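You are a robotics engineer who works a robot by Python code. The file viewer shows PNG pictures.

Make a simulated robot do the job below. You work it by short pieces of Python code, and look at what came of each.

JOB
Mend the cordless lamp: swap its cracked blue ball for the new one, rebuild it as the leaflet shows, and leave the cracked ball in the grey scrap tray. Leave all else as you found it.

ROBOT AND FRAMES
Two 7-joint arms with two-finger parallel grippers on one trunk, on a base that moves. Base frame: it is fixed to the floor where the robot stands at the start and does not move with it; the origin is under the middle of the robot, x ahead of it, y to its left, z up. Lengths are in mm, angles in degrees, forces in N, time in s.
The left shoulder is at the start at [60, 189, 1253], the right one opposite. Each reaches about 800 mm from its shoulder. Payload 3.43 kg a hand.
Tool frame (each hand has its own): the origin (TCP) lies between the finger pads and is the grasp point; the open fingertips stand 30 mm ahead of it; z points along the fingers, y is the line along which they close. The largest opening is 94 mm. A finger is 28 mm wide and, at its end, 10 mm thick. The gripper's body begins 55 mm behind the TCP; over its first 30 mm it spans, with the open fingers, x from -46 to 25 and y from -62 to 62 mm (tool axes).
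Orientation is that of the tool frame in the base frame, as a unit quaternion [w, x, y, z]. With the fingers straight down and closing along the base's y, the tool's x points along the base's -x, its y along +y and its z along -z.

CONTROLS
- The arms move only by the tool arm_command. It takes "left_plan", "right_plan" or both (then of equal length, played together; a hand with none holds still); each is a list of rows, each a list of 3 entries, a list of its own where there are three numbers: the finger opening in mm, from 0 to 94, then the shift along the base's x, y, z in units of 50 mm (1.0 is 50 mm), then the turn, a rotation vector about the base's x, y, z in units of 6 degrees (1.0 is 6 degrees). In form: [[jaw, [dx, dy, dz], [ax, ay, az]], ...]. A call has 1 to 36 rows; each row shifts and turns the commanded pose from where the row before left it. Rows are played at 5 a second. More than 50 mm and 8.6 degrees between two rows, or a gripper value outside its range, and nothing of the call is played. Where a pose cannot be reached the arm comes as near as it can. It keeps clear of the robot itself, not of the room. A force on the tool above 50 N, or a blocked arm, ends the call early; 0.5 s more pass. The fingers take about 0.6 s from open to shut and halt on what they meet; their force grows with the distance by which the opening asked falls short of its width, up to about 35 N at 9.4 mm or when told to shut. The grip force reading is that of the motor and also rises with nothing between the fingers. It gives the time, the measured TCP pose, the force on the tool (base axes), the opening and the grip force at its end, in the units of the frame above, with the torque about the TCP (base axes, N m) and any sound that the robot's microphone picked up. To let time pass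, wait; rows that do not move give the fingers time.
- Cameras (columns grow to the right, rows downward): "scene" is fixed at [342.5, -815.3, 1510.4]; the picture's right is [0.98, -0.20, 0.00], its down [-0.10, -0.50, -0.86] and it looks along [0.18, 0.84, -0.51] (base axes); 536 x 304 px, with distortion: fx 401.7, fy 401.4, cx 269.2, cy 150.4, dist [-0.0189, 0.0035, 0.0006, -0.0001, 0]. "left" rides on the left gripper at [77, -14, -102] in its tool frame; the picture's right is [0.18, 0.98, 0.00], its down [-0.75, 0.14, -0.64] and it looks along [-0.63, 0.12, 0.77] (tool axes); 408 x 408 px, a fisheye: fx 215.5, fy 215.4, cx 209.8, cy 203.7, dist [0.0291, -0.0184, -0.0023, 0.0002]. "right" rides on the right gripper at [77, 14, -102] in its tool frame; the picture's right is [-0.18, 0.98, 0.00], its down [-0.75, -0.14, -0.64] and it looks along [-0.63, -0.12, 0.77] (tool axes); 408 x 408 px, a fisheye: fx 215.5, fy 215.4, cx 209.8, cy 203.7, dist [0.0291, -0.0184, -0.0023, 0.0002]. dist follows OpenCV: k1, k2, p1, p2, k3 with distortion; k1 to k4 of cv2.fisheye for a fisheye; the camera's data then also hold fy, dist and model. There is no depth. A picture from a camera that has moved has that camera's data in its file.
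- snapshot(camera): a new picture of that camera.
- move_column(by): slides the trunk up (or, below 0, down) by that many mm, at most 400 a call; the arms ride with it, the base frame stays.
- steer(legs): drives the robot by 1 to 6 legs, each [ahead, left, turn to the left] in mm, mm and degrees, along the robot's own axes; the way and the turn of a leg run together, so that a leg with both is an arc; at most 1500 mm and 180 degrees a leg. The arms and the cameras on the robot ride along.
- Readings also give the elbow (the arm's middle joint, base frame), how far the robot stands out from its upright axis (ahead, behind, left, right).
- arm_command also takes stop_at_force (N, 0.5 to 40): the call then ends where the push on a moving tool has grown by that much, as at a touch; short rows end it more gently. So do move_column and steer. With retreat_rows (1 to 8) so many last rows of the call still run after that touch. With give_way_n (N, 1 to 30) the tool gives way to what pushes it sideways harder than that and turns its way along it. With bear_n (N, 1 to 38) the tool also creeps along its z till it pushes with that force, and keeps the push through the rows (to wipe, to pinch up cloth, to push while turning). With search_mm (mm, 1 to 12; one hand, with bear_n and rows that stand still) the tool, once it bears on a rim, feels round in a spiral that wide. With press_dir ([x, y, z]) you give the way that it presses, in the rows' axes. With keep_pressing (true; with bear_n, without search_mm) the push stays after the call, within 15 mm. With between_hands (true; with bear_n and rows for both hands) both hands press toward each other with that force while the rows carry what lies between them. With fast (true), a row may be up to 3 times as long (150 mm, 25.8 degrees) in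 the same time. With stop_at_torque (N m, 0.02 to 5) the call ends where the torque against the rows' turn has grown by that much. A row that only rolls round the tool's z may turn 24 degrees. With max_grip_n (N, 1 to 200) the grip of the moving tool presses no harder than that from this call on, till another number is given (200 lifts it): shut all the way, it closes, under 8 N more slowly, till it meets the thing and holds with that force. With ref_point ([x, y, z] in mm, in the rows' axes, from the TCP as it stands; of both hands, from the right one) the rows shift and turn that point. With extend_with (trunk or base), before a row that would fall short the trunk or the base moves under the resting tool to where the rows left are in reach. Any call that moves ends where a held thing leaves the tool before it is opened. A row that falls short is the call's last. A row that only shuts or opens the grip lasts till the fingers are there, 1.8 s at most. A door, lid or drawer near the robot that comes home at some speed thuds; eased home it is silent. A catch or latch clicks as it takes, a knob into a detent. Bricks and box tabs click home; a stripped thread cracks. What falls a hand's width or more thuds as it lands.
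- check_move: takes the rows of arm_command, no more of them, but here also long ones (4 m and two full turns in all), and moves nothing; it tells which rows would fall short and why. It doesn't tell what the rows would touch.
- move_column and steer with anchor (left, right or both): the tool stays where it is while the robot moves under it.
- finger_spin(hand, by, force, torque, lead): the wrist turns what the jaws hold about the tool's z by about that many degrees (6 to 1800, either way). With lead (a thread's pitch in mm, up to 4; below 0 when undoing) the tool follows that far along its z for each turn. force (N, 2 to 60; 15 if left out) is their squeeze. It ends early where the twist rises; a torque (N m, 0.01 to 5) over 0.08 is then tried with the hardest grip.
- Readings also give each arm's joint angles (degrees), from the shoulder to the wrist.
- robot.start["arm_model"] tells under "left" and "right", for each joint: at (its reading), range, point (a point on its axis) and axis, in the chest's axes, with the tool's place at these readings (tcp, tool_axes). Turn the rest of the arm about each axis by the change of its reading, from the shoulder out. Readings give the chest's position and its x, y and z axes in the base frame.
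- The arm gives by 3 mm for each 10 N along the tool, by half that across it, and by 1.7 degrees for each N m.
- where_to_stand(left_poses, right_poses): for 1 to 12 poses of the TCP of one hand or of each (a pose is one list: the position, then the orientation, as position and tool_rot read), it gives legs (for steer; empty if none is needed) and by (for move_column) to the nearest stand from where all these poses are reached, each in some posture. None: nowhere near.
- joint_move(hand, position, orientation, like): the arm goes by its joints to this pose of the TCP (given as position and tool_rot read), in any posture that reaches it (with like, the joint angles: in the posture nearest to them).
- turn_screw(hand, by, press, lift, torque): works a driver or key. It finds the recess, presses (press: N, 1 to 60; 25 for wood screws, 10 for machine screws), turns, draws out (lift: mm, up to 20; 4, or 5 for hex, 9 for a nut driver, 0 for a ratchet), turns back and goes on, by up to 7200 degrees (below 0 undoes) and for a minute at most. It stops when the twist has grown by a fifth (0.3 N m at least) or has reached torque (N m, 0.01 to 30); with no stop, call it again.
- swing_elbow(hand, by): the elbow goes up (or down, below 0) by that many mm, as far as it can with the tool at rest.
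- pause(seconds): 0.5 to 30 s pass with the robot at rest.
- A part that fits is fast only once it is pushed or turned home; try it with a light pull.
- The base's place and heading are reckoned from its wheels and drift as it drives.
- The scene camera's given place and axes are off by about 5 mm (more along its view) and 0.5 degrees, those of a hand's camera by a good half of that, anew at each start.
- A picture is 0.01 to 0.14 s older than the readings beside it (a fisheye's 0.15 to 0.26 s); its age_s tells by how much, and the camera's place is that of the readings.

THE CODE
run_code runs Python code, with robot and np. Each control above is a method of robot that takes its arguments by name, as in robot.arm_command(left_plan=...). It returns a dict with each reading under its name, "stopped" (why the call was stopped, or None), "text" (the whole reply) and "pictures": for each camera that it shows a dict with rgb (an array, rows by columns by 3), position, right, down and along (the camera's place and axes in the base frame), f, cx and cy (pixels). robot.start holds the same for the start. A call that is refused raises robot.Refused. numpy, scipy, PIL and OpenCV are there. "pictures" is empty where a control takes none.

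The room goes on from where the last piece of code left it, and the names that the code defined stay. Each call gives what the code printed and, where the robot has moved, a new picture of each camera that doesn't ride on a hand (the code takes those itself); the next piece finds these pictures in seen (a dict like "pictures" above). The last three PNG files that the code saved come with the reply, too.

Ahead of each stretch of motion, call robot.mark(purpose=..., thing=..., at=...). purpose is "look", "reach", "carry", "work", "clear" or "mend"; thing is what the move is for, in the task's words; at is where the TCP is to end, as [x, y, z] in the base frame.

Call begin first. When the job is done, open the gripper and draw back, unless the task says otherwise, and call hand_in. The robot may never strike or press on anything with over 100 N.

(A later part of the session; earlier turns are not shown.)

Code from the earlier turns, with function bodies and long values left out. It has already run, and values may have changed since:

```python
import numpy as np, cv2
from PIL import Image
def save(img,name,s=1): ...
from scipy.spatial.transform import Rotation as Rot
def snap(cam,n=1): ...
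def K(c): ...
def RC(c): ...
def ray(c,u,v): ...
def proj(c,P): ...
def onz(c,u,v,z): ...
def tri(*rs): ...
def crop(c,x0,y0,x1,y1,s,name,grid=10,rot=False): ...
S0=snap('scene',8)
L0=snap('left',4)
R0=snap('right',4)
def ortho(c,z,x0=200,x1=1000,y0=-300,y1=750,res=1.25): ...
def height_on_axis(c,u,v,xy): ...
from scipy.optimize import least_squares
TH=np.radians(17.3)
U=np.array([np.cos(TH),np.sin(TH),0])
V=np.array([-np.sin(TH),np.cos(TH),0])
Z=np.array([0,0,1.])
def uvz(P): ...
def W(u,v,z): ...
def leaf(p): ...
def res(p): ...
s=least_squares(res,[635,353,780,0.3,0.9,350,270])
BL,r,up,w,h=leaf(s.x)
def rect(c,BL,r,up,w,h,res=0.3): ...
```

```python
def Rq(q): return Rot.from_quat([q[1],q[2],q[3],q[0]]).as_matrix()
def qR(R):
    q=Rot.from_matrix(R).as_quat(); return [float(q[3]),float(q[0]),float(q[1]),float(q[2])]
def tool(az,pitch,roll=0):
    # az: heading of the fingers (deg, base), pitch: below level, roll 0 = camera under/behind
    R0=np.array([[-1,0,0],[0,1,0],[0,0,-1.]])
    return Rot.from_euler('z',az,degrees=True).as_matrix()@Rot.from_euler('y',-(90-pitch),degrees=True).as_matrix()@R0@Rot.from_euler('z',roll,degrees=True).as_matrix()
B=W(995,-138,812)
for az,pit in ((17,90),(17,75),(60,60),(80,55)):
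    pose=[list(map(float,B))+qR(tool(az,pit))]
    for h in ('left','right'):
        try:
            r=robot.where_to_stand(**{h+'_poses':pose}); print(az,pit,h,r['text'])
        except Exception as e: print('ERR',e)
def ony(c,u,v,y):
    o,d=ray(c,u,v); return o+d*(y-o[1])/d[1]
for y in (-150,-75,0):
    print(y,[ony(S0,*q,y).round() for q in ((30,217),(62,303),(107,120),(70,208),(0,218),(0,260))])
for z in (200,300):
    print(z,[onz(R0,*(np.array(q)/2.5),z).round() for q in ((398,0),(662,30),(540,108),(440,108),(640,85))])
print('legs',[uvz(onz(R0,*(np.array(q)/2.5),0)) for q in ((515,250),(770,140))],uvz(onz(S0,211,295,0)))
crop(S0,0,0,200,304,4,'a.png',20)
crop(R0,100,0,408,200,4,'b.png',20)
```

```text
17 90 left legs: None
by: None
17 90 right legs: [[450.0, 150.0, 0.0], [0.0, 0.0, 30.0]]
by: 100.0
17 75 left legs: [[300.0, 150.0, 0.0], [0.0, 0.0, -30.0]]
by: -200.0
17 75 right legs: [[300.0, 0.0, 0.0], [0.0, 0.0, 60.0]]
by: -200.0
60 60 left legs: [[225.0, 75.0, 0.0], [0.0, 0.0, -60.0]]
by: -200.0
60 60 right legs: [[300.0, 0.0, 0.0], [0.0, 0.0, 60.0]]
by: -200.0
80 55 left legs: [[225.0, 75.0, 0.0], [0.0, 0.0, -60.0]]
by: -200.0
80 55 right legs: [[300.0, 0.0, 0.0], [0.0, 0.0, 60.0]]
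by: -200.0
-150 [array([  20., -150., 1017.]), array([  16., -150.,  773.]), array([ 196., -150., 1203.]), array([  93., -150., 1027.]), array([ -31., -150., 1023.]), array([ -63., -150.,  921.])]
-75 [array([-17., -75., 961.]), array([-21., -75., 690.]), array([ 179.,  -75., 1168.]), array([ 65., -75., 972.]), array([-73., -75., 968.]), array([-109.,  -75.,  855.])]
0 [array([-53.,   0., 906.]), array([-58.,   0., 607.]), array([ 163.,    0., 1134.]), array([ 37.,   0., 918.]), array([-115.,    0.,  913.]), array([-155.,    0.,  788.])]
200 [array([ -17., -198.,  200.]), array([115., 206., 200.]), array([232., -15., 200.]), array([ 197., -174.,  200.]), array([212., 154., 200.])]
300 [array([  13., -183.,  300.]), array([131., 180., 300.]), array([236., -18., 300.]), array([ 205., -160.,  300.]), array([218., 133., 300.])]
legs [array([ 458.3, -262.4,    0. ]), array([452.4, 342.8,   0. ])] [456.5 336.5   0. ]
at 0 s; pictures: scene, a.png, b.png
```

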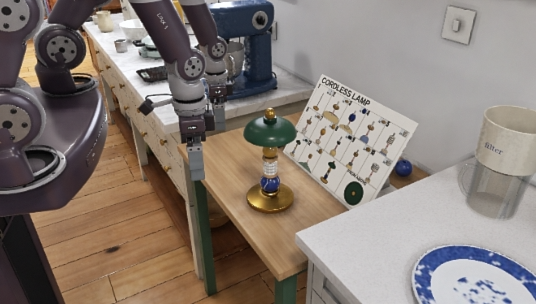

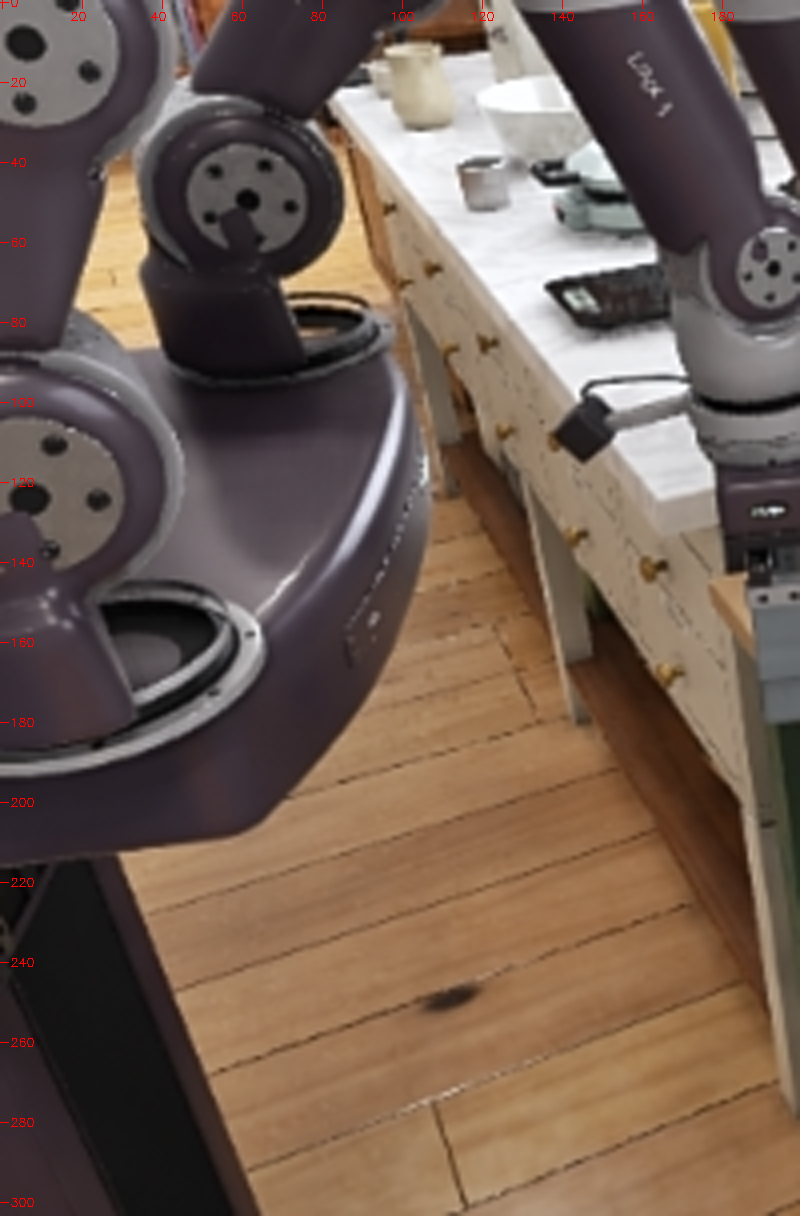

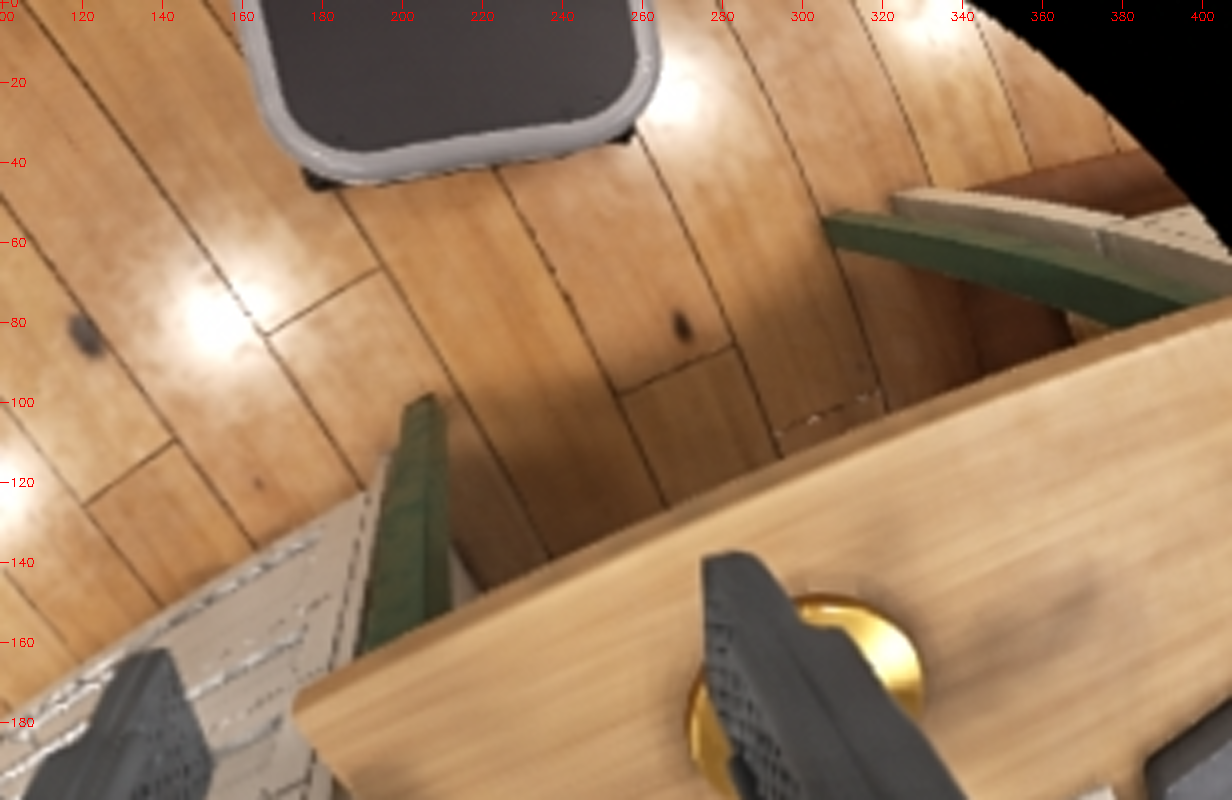

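```python
AM=robot.start['arm_model']
def fk(hand,q):
    m=AM[hand]; T=np.eye(4); pts=[]; axs=[]
    for i in range(7):
        a=np.array(m['axis'][i]); a=a/np.linalg.norm(a); p=np.array(m['point'][i])
        pts.append(T[:3,:3]@p+T[:3,3]); axs.append(T[:3,:3]@a)
        R=Rot.from_rotvec(a*np.radians(q[i]-m['at'][i])).as_matrix(); M=np.eye(4); M[:3,:3]=R; M[:3,3]=p-R@p; T=T@M
    return T[:3,:3]@np.array(m['tcp'])+T[:3,3], T[:3,:3]@np.array(m['tool_axes']).T, np.array(pts), np.array(axs)
def ik(hand,P,R,q0=None,wreg=0.02):
    m=AM[hand]; q0=np.array(m['at'] if q0 is None else q0,float); rg=np.array(m['range'])
    def f(q):
        p,Rr,_,_=fk(hand,q); return np.concatenate([p-P,200*Rot.from_matrix(Rr@R.T).as_rotvec(),wreg*(q-q0)])
    s=least_squares(f,np.clip(q0,rg[:,0]+1.1,rg[:,1]-1.1),bounds=(rg[:,0]+1,rg[:,1]-1)); return s.x,np.linalg.norm(s.fun[:6])
def Rz(a): return Rot.from_euler('z',a,degrees=True).as_matrix()
for (uc,vc,hd,dz) in ((470,45,0,100),(450,35,15,100),(450,35,15,140),(440,35,15,120),(410,10,30,120)):
    C=W(uc,vc,1251.3+dz); Rb=Rz(17.3+hd)
    for tz in (815,950,1110):
        Pt=W(995,-138,tz); q,e=ik('right',Rb.T@(Pt-C),Rb.T@tool(17.3,90))
        _,_,pts,axs=fk('right',q); wr=Rb@pts[5]+C; ax=-(Rb@axs[4]); 
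        n=np.cross(V,ax); n/=np.linalg.norm(n)
        print((uc,vc,hd,dz),tz,q.round(),round(e,1),'forearm axis to leaflet edge',abs((W(858,0,1050)-wr)@n).round(),'elbow',uvz(Rb@pts[3]+C))
print('legs',[uvz(onz(R0,*q,0)) for q in ((200,101),(207.5,98),(306,53),(307,61))],[uvz(onz(S0,*q,0)) for q in ((206,293),(210,296),(216,293))])
print('column',ony(S0,30,217,75).round(),ony(S0,62,303,75).round(),ony(S0,3,240,-75).round(),ony(S0,30,303,-75).round())
for z in (880,900,920): print(z,'mixer',[uvz(onz(S0,*q,z)) for q in ((230,99),(277,89),(165,127),(313,88))],uvz(onz(L0,384,44,z)),uvz(onz(L0,362,275,z)))
print(robot.check_move(right_plan=[[94,[2,0,0],[0,0,0]]]))
```

```text
(470, 45, 0, 100) 815 [ -1. 105.   2.  42.  -0.  32.   1.] 0.0 forearm axis to leaflet edge 101.0 elbow [ 823.6 -140.6 1232.3]
(470, 45, 0, 100) 950 [-1. 72. 13. 67. -0. 27.  1.] 0.0 forearm axis to leaflet edge 170.0 elbow [ 840.  -140.4 1379.5]
(470, 45, 0, 100) 1110 [-1. 48. 13. 81. -0. 38.  1.] 0.0 forearm axis to leaflet edge 271.0 elbow [ 800.5 -141.  1506.3]
(450, 35, 15, 100) 815 [16. 98.  8. 51. -0. 23. -0.] 0.0 forearm axis to leaflet edge 114.0 elbow [ 856.2 -136.7 1254.9]
(450, 35, 15, 100) 950 [16. 67. 17. 74. -0. 22. -0.] 0.0 forearm axis to leaflet edge 166.0 elbow [ 862.9 -136.8 1393.7]
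(450, 35, 15, 100) 1110 [16. 43. 16. 88. -0. 34. -1.] 0.0 forearm axis to leaflet edge 261.0 elbow [ 816.3 -136.3 1521.1]
(450, 35, 15, 140) 815 [ 16. 111.   1.  40.  -0.  28.  -1.] 0.1 forearm axis to leaflet edge 107.0 elbow [ 837.1 -136.4 1242.5]
(450, 35, 15, 140) 950 [16. 75. 16. 68. -0. 21. -0.] 0.0 forearm axis to leaflet edge 165.0 elbow [ 866.8 -136.8 1395.8]
(450, 35, 15, 140) 1110 [16. 48. 17. 85. -0. 30. -0.] 0.0 forearm axis to leaflet edge 250.0 elbow [ 831.5 -136.5 1533.4]
(440, 35, 15, 120) 815 [ 16. 107.   3.  42.  -0.  28.  -1.] 0.0 forearm axis to leaflet edge 106.0 elbow [ 835.9 -136.5 1241.6]
(440, 35, 15, 120) 950 [16. 73. 15. 69. -0. 23. -0.] 0.0 forearm axis to leaflet edge 167.0 elbow [ 856.7 -136.8 1390.1]
(440, 35, 15, 120) 1110 [16. 47. 16. 84. -0. 33. -0.] 0.0 forearm axis to leaflet edge 260.0 elbow [ 817.9 -136.4 1522.5]
(410, 10, 30, 120) 815 [ 32. 104.   5.  46.  -0.  25.  -2.] 0.0 forearm axis to leaflet edge 111.0 elbow [ 848.3 -134.  1250. ]
(410, 10, 30, 120) 950 [32. 71. 17. 71. -0. 21. -1.] 0.0 forearm axis to leaflet edge 166.0 elbow [ 865.2 -134.5 1394.9]
(410, 10, 30, 120) 1110 [32. 45. 17. 87. -0. 32. -2.] 0.0 forearm axis to leaflet edge 255.0 elbow [ 824.1 -133.4 1527.6]
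legs [array([ 448.1, -293. ,    0. ]), array([ 452.3, -250.1,    0. ]), array([433.3, 337.9,   0. ]), array([476.9, 326.8,   0. ])] [array([440.6, 358.2,  -0. ]), array([450.4, 333.5,   0. ]), array([481. , 335.8,   0. ])]
column [-90.  75. 850.] [-95.  75. 524.] [-86. -75. 909.] [-89. -75. 707.]
880 mixer [array([659.9, 468.8, 880. ]), array([873.2, 468.8, 880. ]), array([367.1, 358.4, 880. ]), array([1010.1,  405.4,  880. ])] [394.6 357.8 880. ] [850.2 483.9 880. ]
900 mixer [array([641.7, 426. , 900. ]), array([848.1, 426. , 900. ]), array([358.1, 319.1, 900. ]), array([980.7, 364.6, 900. ])] [397.  339.6 900. ] [808.2 453.5 900. ]
920 mixer [array([623.4, 383.2, 920. ]), array([823.1, 383.2, 920. ]), array([349.2, 279.8, 920. ]), array([951.3, 323.8, 920. ])] [399.3 321.5 920. ] [766.1 423.1 920. ]
{'stopped': None, 'text': 'every row is in reach', 'every row is in reach': '', 'pictures': {}}
at 0 s; pictures: scene
```

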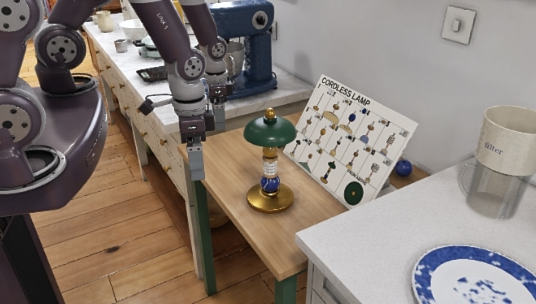

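```python
ST=dict(robot.start)
def upd(r,show=True):
    global ST
    ST.update({k:v for k,v in r.items() if k not in('pictures',)})
    if show:
        print('t',r.get('time_s'),'stopped',r['stopped'],'| base',r.get('robot x, y, heading'),'chest',r.get('chest position'))
        for h in('left','right'):
            if h+'_position' in r: print(' ',h,r[h+'_position'],'uvz',uvz(r[h+'_position']),'F',r[h+'_wrist_force'],'T',r[h+'_wrist_torque'],'w',r[h+'_grip_width'],'g',r[h+'_finger_force'],'q',r[h+'_joint angles'])
        ex={k:v for k,v in r.items() if k not in robot.start and k!='pictures'}
        if ex: print('  extra',ex)
    return r
def pose(h): return np.array(ST[h+'_position'],float),Rq(ST[h+'_tool_rot'])
JAW={'left':94.,'right':94.}
def plan(h,wps,vmax=40,wmax=7.0,n=None,start=None):
    # wps: (P,R or None,jaw or None,blend)
    P0,R0=pose(h) if start is None else start
    Ps=[P0];Rs=[R0];Js=[JAW[h]];Bs=[0]
    for w in wps:
        w=list(w)+[None]*(4-len(w))
        Ps.append(np.array(w[0],float));Rs.append(Rs[-1] if w[1] is None else w[1]);Js.append(Js[-1] if w[2] is None else w[2]);Bs.append(w[3] or 0)
    D=[];N=len(Ps)
    def at(i,t):
        rv=Rot.from_matrix(Rs[i+1]@Rs[i].T).as_rotvec()
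        return Ps[i]+(Ps[i+1]-Ps[i])*t,Rot.from_rotvec(rv*t)*Rot.from_matrix(Rs[i]),Js[i]+(Js[i+1]-Js[i])*t
    Ln=[max(np.linalg.norm(Ps[i+1]-Ps[i]),1e-6) for i in range(N-1)]
    mix=lambda a,b,t:(a[0]+(b[0]-a[0])*t,Rot.from_rotvec((b[1]*a[1].inv()).as_rotvec()*t)*a[1],a[2]+(b[2]-a[2])*t)
    for i in range(N-1):
        t0=min(Bs[i]/Ln[i],.5); t1=1-(min(Bs[i+1]/Ln[i],.5) if i<N-2 else 0)
        for t in np.linspace(t0,t1,40): D.append(at(i,t))
        if i<N-2 and Bs[i+1]>0:
            a=at(i,t1);m=at(i,1);b=at(i+1,min(Bs[i+1]/Ln[i+1],.5))
            for t in np.linspace(0,1,20): D.append(mix(mix(a,m,t),mix(m,b,t),t))
    s=[0]
    for a,b in zip(D,D[1:]): s.append(s[-1]+max(np.linalg.norm(b[0]-a[0])/vmax,np.degrees((b[1]*a[1].inv()).magnitude())/wmax,1e-9))
    s=np.array(s); T=s[-1]
    if n is None: n=max(int(np.ceil(T))+2,2)
    wt=np.minimum(1,np.minimum(np.arange(1,n+1),np.arange(n,0,-1))/3.); ss=np.cumsum(wt)/wt.sum()*T
    rows=[];prev=D[0]
    for x in ss:
        k=min(max(np.searchsorted(s,x),1),len(D)-1); c=mix(D[k-1],D[k],np.clip((x-s[k-1])/(s[k]-s[k-1]),0,1))
        rows.append([float(np.clip(c[2],0,94)),[float(a) for a in (c[0]-prev[0])/50],[float(a) for a in np.degrees((c[1]*prev[1].inv()).as_rotvec())/6]]); prev=c
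    return rows
def still(j,n=1): return [[float(j),[0,0,0],[0,0,0]] for _ in range(n)]
def run(left=None,right=None,show=True,**kw):
    a={}
    if left and right:
        n=max(len(left),len(right)); left=left+still(left[-1][0],n-len(left)); right=right+still(right[-1][0],n-len(right))
    if left: a['left_plan']=left
    if right: a['right_plan']=right
    r=robot.arm_command(**a,**kw)
    if left: JAW['left']=left[-1][0]
    if right: JAW['right']=right[-1][0]
    return upd(r,show)
def mark(p,t,at): robot.mark(purpose=p,thing=t,at=[float(round(a,1)) for a in at])
mark('reach','new blue ball',W(995,-138,812))
upd(robot.move_column(by=100))
P,R=pose('left')
run(left=plan('left',[(P+[-115,-95,15],)]))
upd(robot.steer(legs=[[176,0,27.3]]))
R1=snap('right',3); L1=snap('left',3)
crop(R1,0,0,408,408,3,'a.png',20); crop(L1,0,0,408,408,3,'b.png',20)
```

```text
t 1.8 stopped None | base [-2.3, -1.1, -0.1] chest [2.6, 1.9, 1351.2]
  left [425.8, 302.8, 1081.6] uvz [ 496.6  162.5 1081.6] F [0.4, 1.2, 0.0] T [-0.01, 0.01, 0.0] w 94.0 g 0.1 q [17.2, 37.8, 21.2, 99.8, 0.1, 21.3, -17.3]
  right [345.0, -59.9, 1160.9] uvz [ 311.6 -159.8 1160.9] F [-0.1, 0.7, -0.2] T [0.01, 0.03, 0.03] w 93.9 g 0.1 q [-24.3, 16.1, 23.7, 117.0, -0.1, 23.3, 24.3]
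t 3.9 stopped None | base [-2.3, -1.1, -0.1] chest [1.4, 0.3, 1351.7]
  left [308.9, 207.4, 1100.0] uvz [ 356.6  106.2 1100. ] F [0.2, -0.6, -0.1] T [-0.01, -0.03, -0.03] w 94.0 g 0.1 q [4.1, 19.4, 31.5, 125.7, 0.6, 3.5, -4.7]
  right [345.1, -60.6, 1163.3] uvz [ 311.5 -160.5 1163.3] F [-0.4, -0.2, -0.4] T [-0.05, 0.0, -0.01] w 93.9 g 0.0 q [-24.2, 16.2, 23.6, 116.9, -0.1, 23.4, 24.3]
  extra {"left joints allow a turn about the tool's z of": [330.0, -340.0]}
t 6.3 stopped None | base [168.0, 41.6, 27.6] chest [169.6, 42.9, 1350.5]
  left [345.4, 368.7, 1100.1] uvz [ 439.4  249.3 1100.1] F [0.3, -0.4, 0.2] T [0.0, -0.03, -0.05] w 94.0 g 0.0 q [4.1, 19.4, 31.5, 125.7, 0.8, 3.5, -4.9]
  right [501.9, 148.3, 1163.3] uvz [ 523.3   -7.7 1163.3] F [-1.0, -0.7, 0.4] T [-0.01, -0.03, 0.01] w 93.9 g 0.0 q [-24.3, 16.1, 23.6, 117.0, -0.1, 23.3, 24.3]
at 6 s; pictures: scene, a.png, b.png
```

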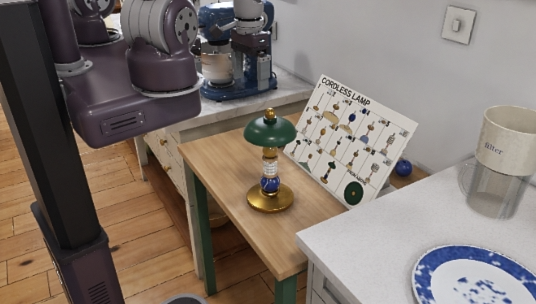

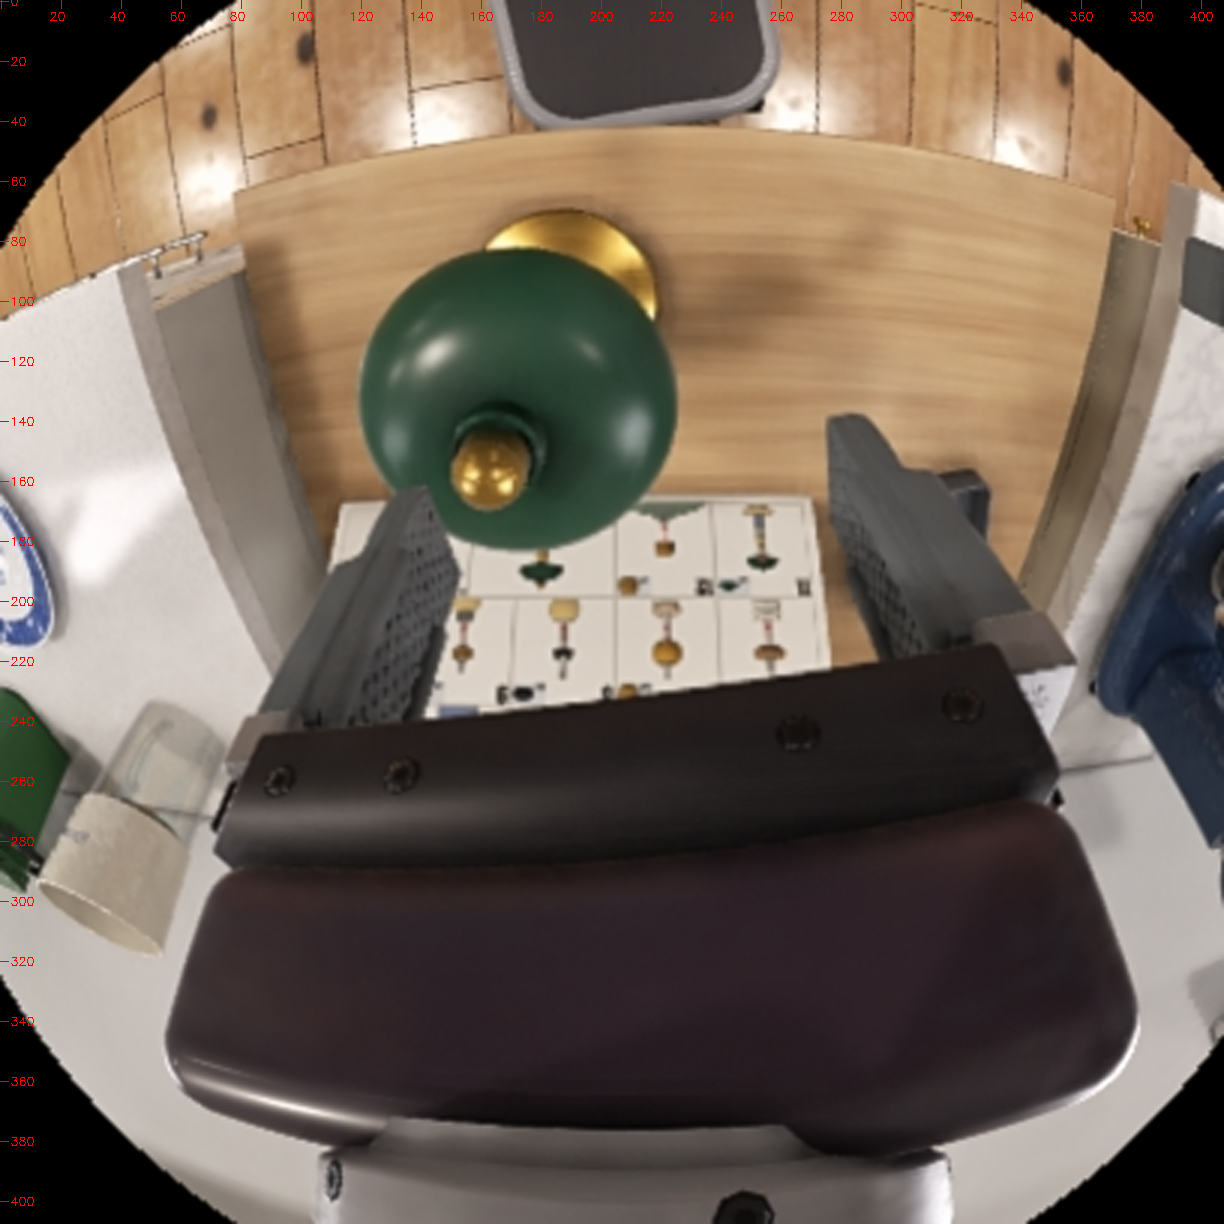

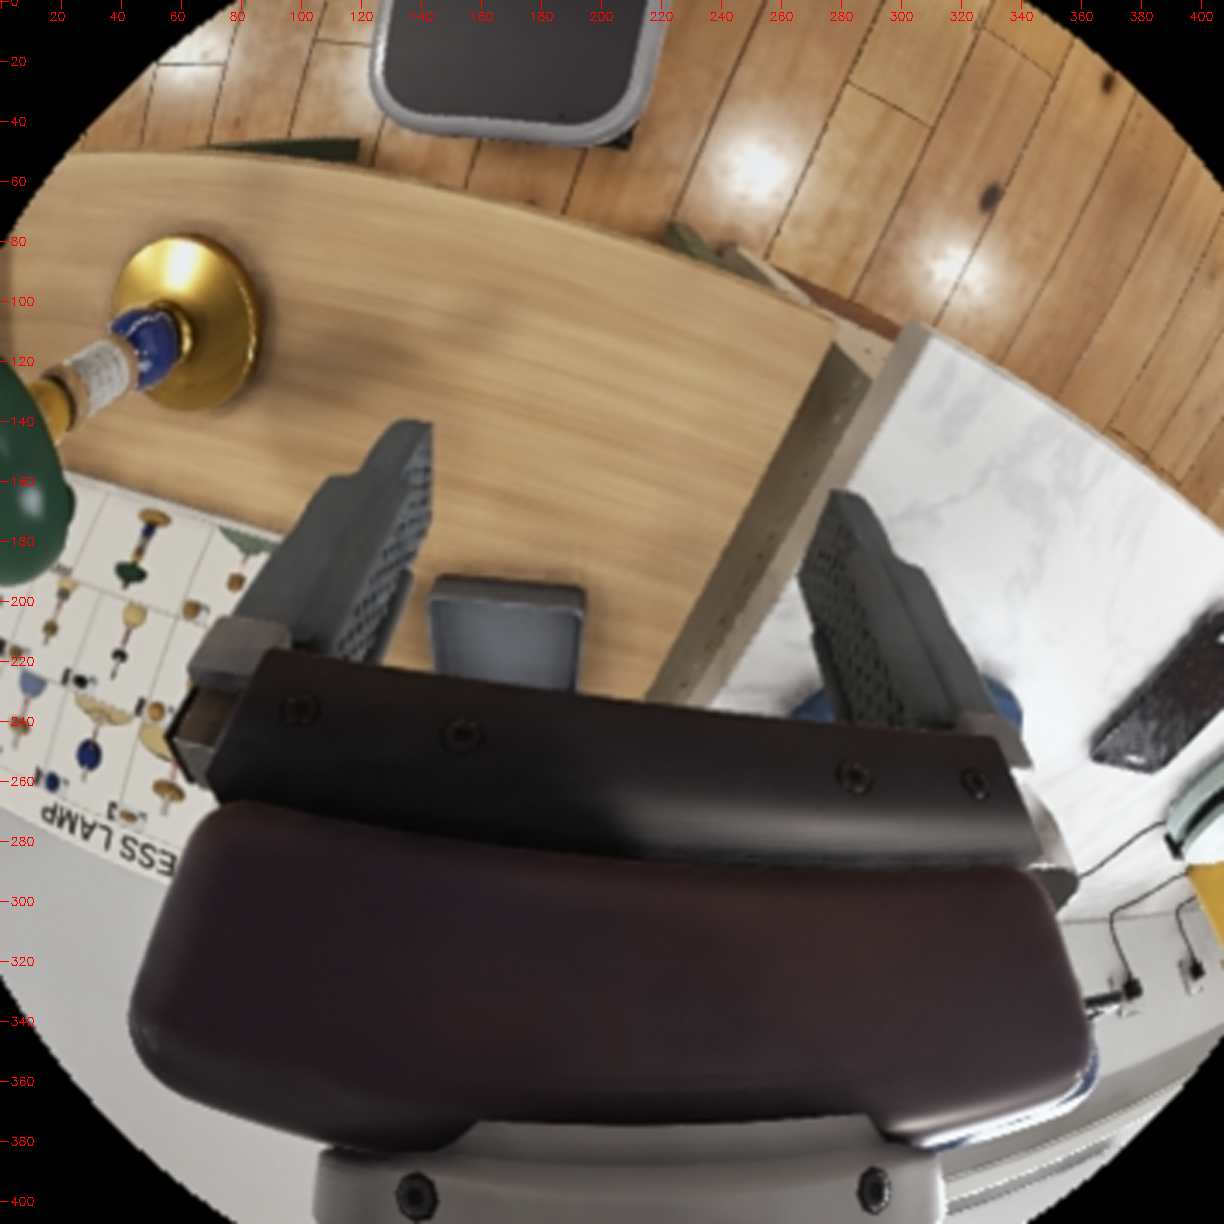

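```python
S1=snap('scene',3)
def onplane(c,u,v,P0,n):
    o,d=ray(c,u,v); return o+d*((P0-o)@n)/(d@n)
C=np.array([168,41.6,0]); Rb=Rz(27.6)
for yy in (-260,-230,-200):
    print(yy,[(Rb.T@(onplane(S1,*q,C+Rb@[0,yy,0],Rb[:,1])-C)).round() for q in ((92,147),(196,114),(200,100),(75,110))])
for yy in (-75,0,75):
    print(yy,[(Rb.T@(onplane(S1,*q,C+Rb@[0,yy,0],Rb[:,1])-C)).round() for q in ((80,145),(100,230),(106,236),(122,300))])
print('table corners',[ (uvz(t[0]),t[1]) for t in (tri(ray(R1,77.5,63.5),ray(R0,174,174.8),ray(S0,279,278.5)),tri(ray(R1,371,66),ray(L1,277.5,105.5),ray(L0,354.4,55),ray(S0,177.3,146.7)))])
t=tri(ray(R1,163,155),ray(S0,269.6,112.6)); print('finial',uvz(t[0]),t[1])
t=tri(ray(L1,302,106.5),ray(R1,390,61),ray(L0,384,42)); print('left counter corner',uvz(t[0]),t[1])
print('tray',[uvz(onz(L1,*q,800)) for q in ((143,199),(194,202))])
crop(S1,0,0,260,304,4,'a.png',20)
```

```text
-260 [array([-116., -260., 1203.]), array([  67., -260., 1203.]), array([  77., -260., 1227.]), array([-126., -260., 1268.])]
-230 [array([-109., -230., 1187.]), array([  83., -230., 1187.]), array([  94., -230., 1212.]), array([-120., -230., 1255.])]
-200 [array([-103., -200., 1171.]), array([  99., -200., 1171.]), array([ 110., -200., 1198.]), array([-113., -200., 1243.])]
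-75 [array([ -96.,  -75., 1117.]), array([-103.,  -75.,  900.]), array([-95., -75., 877.]), array([-99., -75., 662.])]
0 [array([ -82.,    0., 1079.]), array([-90.,   0., 840.]), array([-80.,   0., 815.]), array([-85.,   0., 579.])]
75 [array([ -68.,   75., 1040.]), array([-76.,  75., 781.]), array([-66.,  75., 753.]), array([-71.,  75., 496.])]
table corners [(array([ 426.5, -314.6,  767.3]), [4.5, 4.5, 0.6]), (array([411.5, 387.5, 775.8]), [2.0, 3.1, 3.5, 3.9])]
finial [ 545.1  -56.3 1064.5] [0.3, 0.3]
left counter corner [385.  407.6 826.2] [0.9, 1.1, 0.8]
tray [array([723.9, 183.2, 800. ]), array([688.1, 304.1, 800. ])]
at 6 s; pictures: a.png
```

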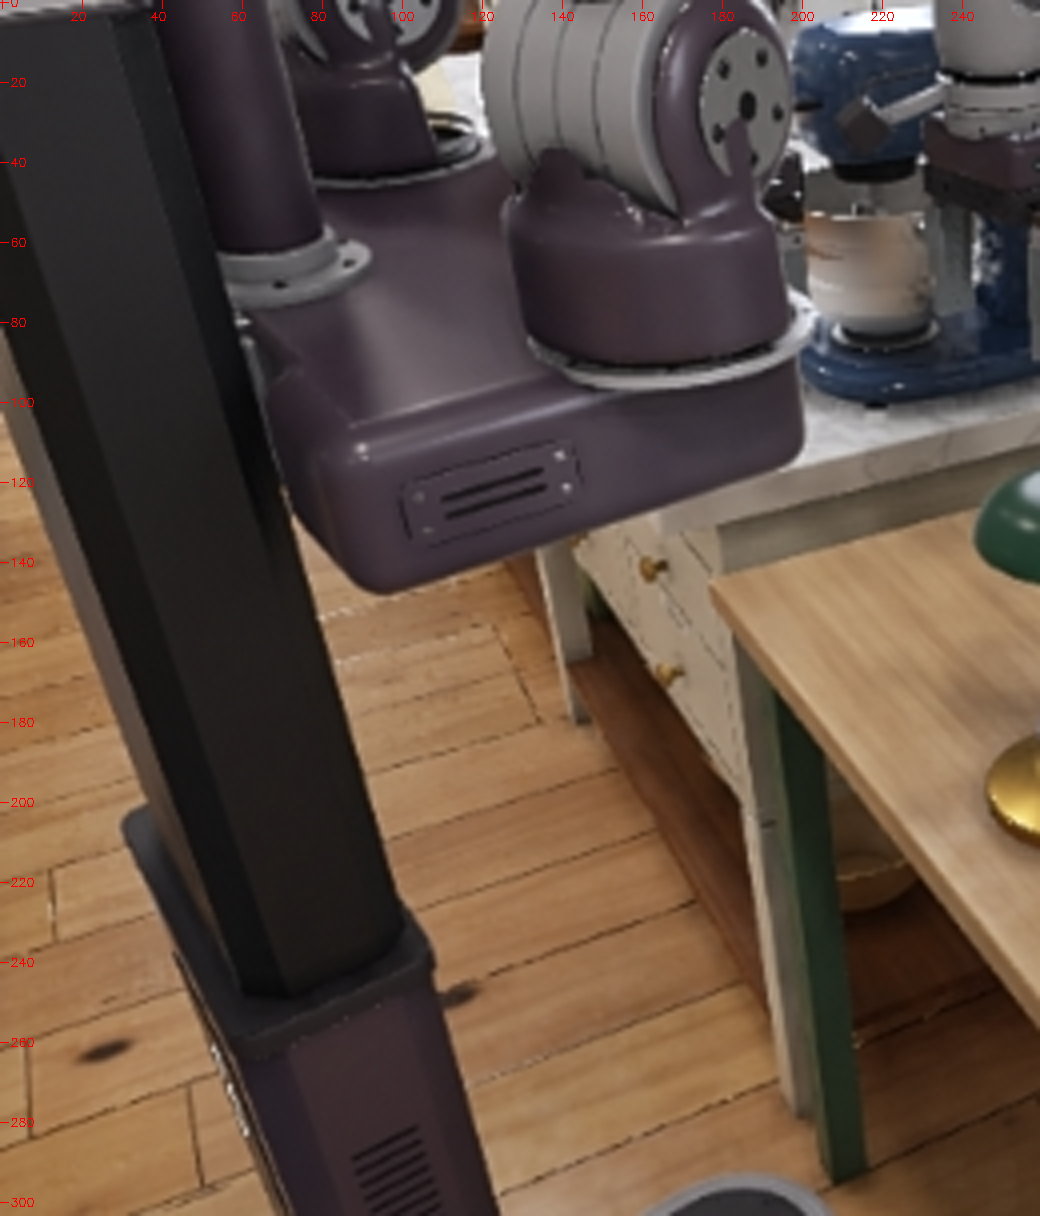

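```python
upd(robot.steer(legs=[[258,0,0]]))
R2=snap('right',4); L2=snap('left',4)
crop(R2,0,0,408,408,3,'a.png',20); crop(L2,0,0,408,408,3,'b.png',20)
Image.fromarray(rect(R2,BL,r_:=leaf(s.x)[1],leaf(s.x)[2],leaf(s.x)[3],leaf(s.x)[4])).save('c.png')
```

```text
t 8.7 stopped None | base [394.1, 157.7, 27.9] chest [396.5, 161.1, 1349.7]
  left [571.5, 488.3, 1099.5] uvz [ 690.9  296.3 1099.5] F [0.0, 0.6, -0.3] T [-0.01, 0.0, 0.01] w 94.0 g 0.1 q [4.1, 19.5, 31.4, 125.6, 0.7, 3.6, -4.8]
  right [728.0, 268.4, 1162.5] uvz [ 774.9   39.8 1162.5] F [-0.5, 0.2, -0.5] T [0.02, -0.01, -0.01] w 93.9 g 0.1 q [-24.2, 16.2, 23.6, 116.8, 0.0, 23.4, 24.2]
at 9 s; pictures: scene, a.png, b.png, c.png
```

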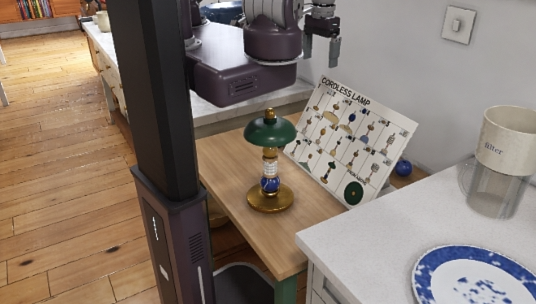

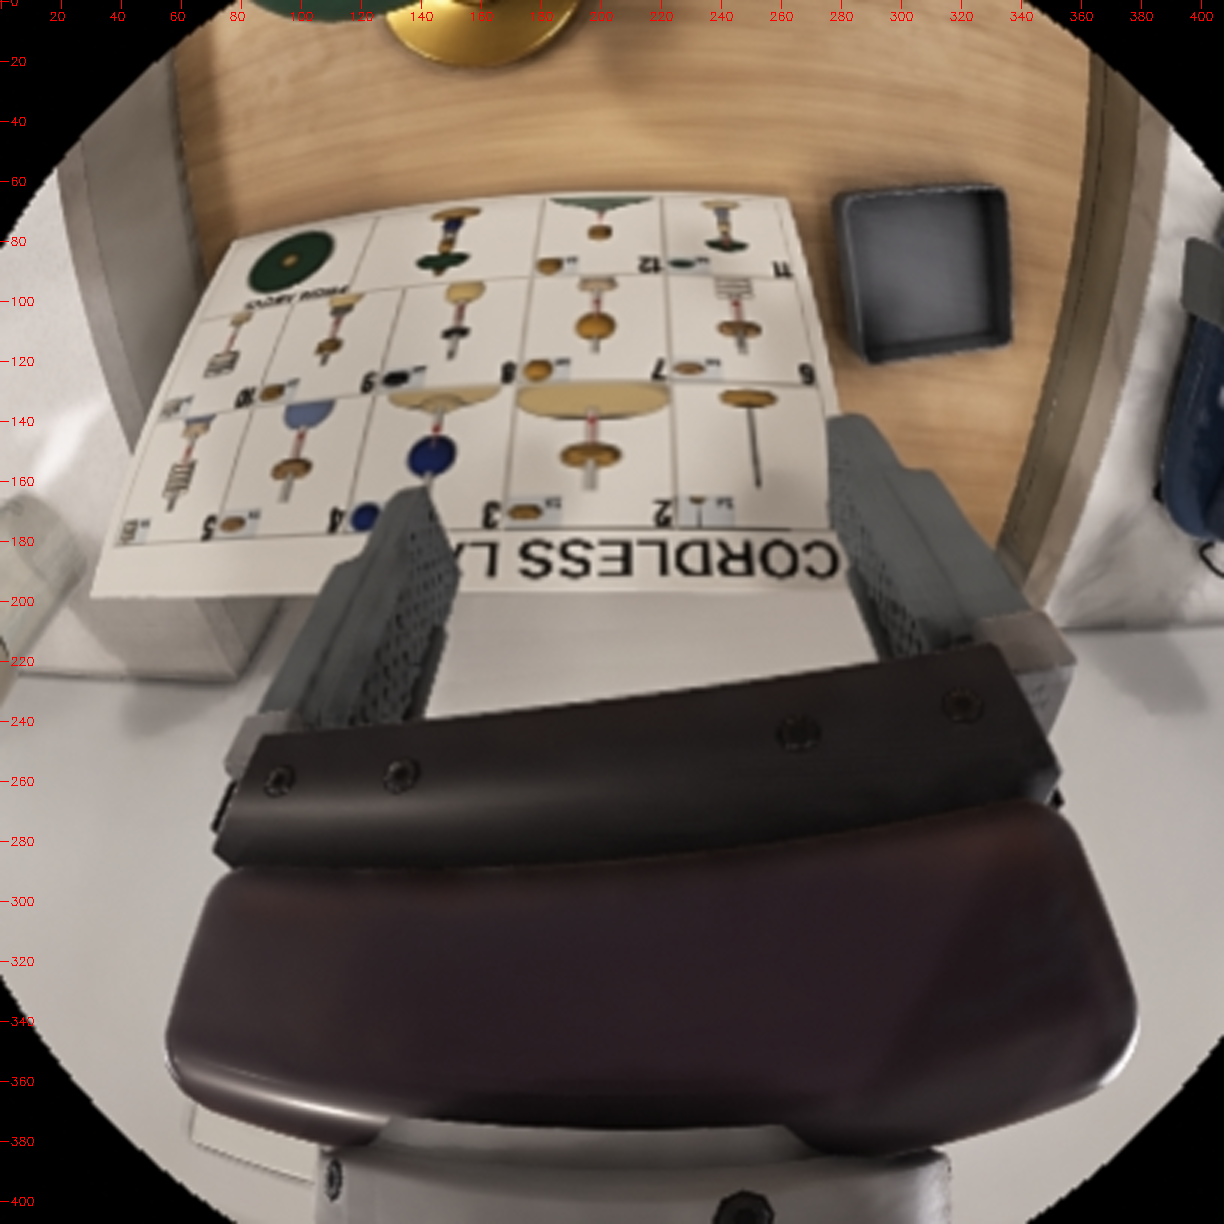

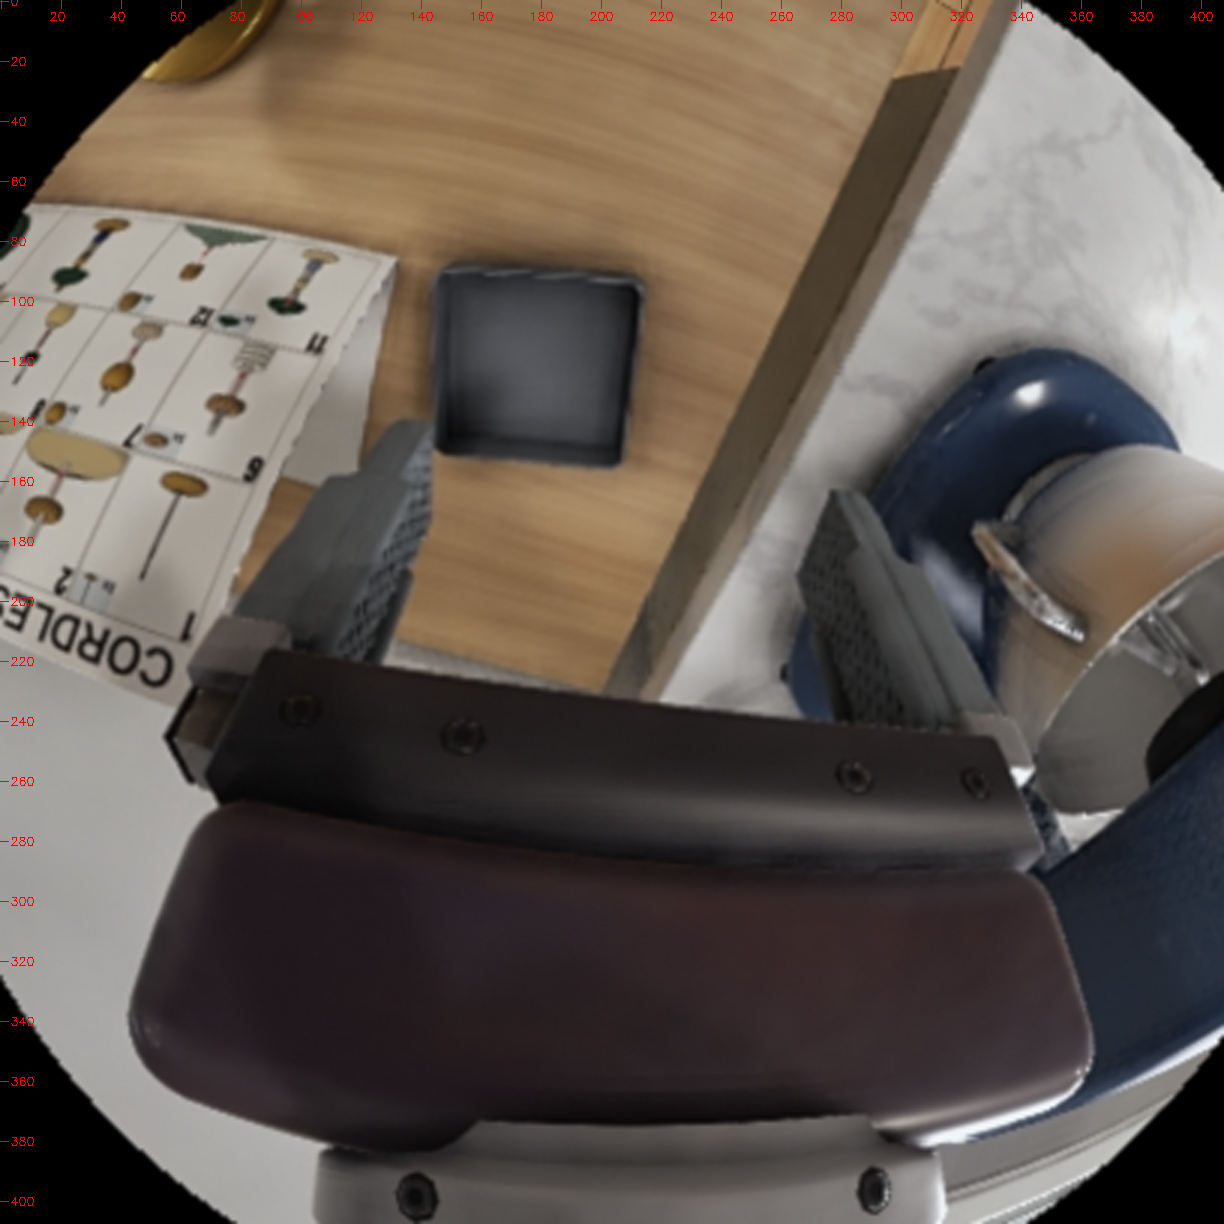

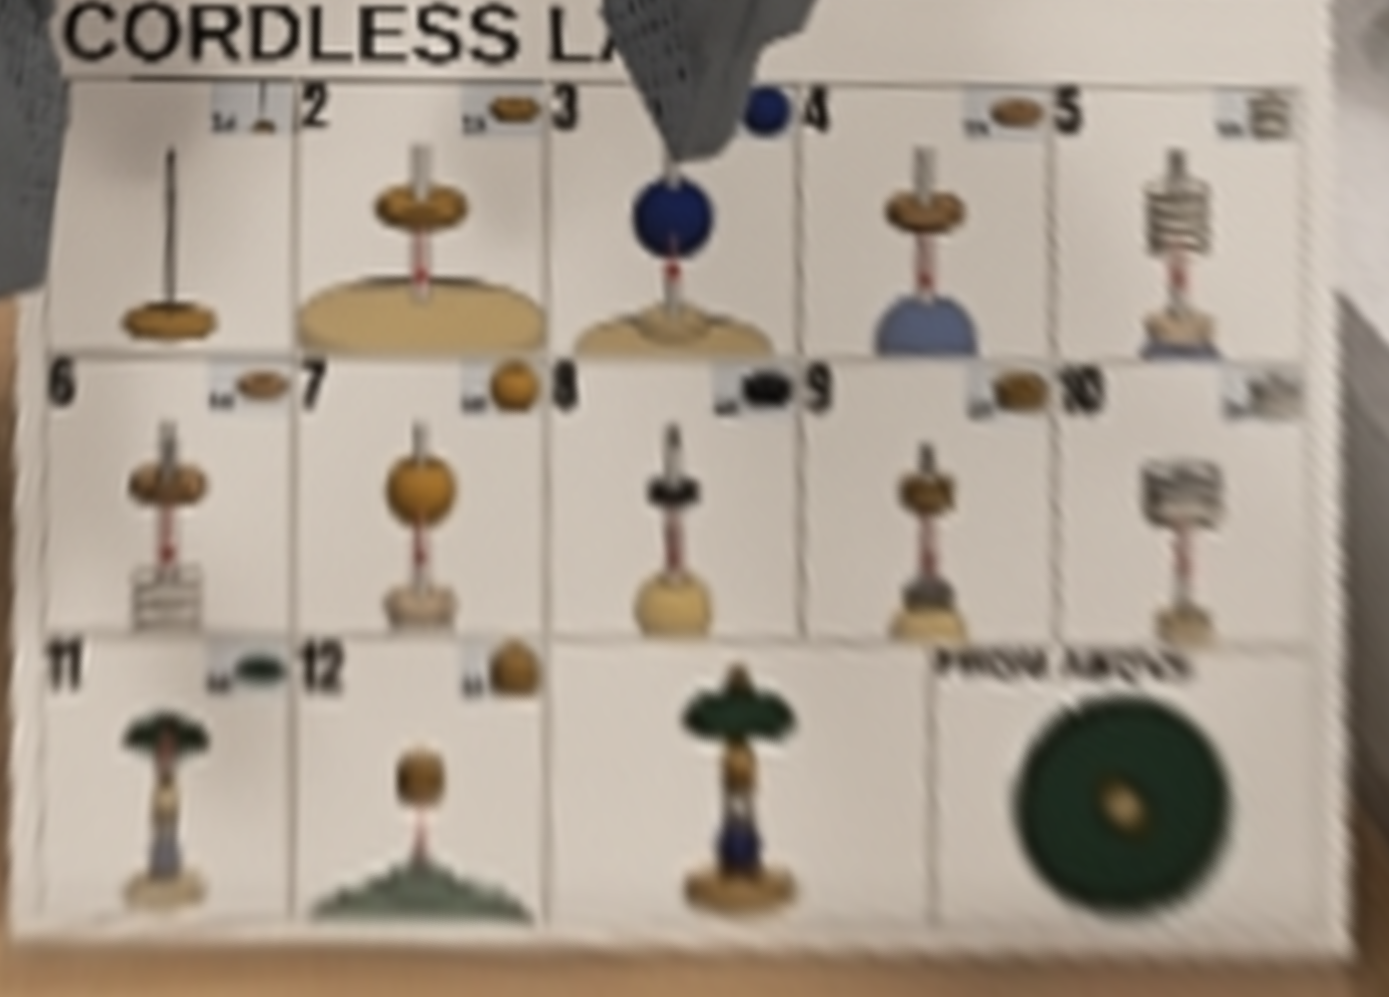

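```python
for n,a,b in (('tray nr',(277.5,64),(144.5,88)),('tray nl',(334.5,61.5),(214.5,93)),('tray fl',(337.5,115.5),(207,155.5)),('tray fr',(287.5,121),(144,152)),('leaf BL',(263,65.5),(132.5,85.5))):
    t=tri(ray(R2,*a),ray(L2,*b)); print(n,uvz(t[0]),t[1])
t=tri(ray(R2,30,198),ray(S0,418,123)); print('TR',uvz(t[0]),t[1])
print('TR on 1051',uvz(onz(R2,30,198,1051)),uvz(onz(R2,220,197,1051)),'table back edge',uvz(onz(L2,170,221,772)),'wall',uvz(onz(R2,380,209.5,850)),uvz(onz(L2,170,230,772)))
mark('reach','new blue ball',W(992,-138,812))
rows=plan('right',[(W(985,-138,1150),tool(95,90),85,70),(W(990,-138,1010),tool(107.3,90),80)])
print(len(rows),robot.check_move(right_plan=rows)['text'])
```

```text
tray nr [713.6 178.1 804.5] [0.7, 0.7]
tray nl [682.5 301.4 815.9] [1.5, 1.5]
tray fl [804.9 334.1 815. ] [2.3, 2.3]
tray fr [834.8 210.4 819.3] [1.0, 1.0]
leaf BL [719.6 150.9 790. ] [0.6, 0.6]
TR [ 867.9 -260.4 1044.7] [0.5, 0.5]
TR on 1051 [ 862.4 -251.1 1051. ] [ 864.2   53.5 1051. ] table back edge [1049.6  314.4  772. ] wall [1067.7  589.6  850. ] [1085.8  323.3  772. ]
15 every row is in reach
at 9 s; pictures: scene
```

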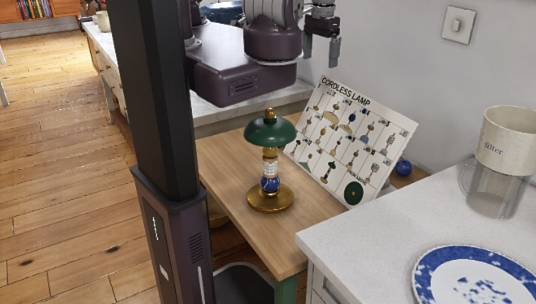

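```python
rows=plan('right',[(W(970,-135,1150),tool(100,90),80,60),(W(978,-135,1060),tool(107.3,90),78)])
run(right=rows)
R3=snap('right',3); S3=snap('scene',3)
crop(R3,0,0,408,408,3,'a.png',20)
```

```text
t 12.7 stopped None | base [394.0, 157.6, 27.9] chest [394.6, 161.9, 1351.7]
  left [571.4, 487.3, 1099.4] uvz [ 690.5  295.3 1099.4] F [0.7, 0.3, 0.0] T [-0.01, -0.04, -0.01] w 94.0 g 0.2 q [4.1, 19.4, 31.5, 125.8, 0.6, 3.4, -4.7]
  right [972.7, 161.4, 1061.9] uvz [ 976.7 -135.2 1061.9] F [-0.3, -0.2, -0.3] T [-0.01, 0.0, -0.03] w 78.4 g 0.2 q [10.2, 51.2, 17.1, 79.0, -0.1, 32.9, -89.4]
  extra {"right joints allow a turn about the tool's z of": [260.0, -80.0]}
at 13 s; pictures: scene, a.png
```

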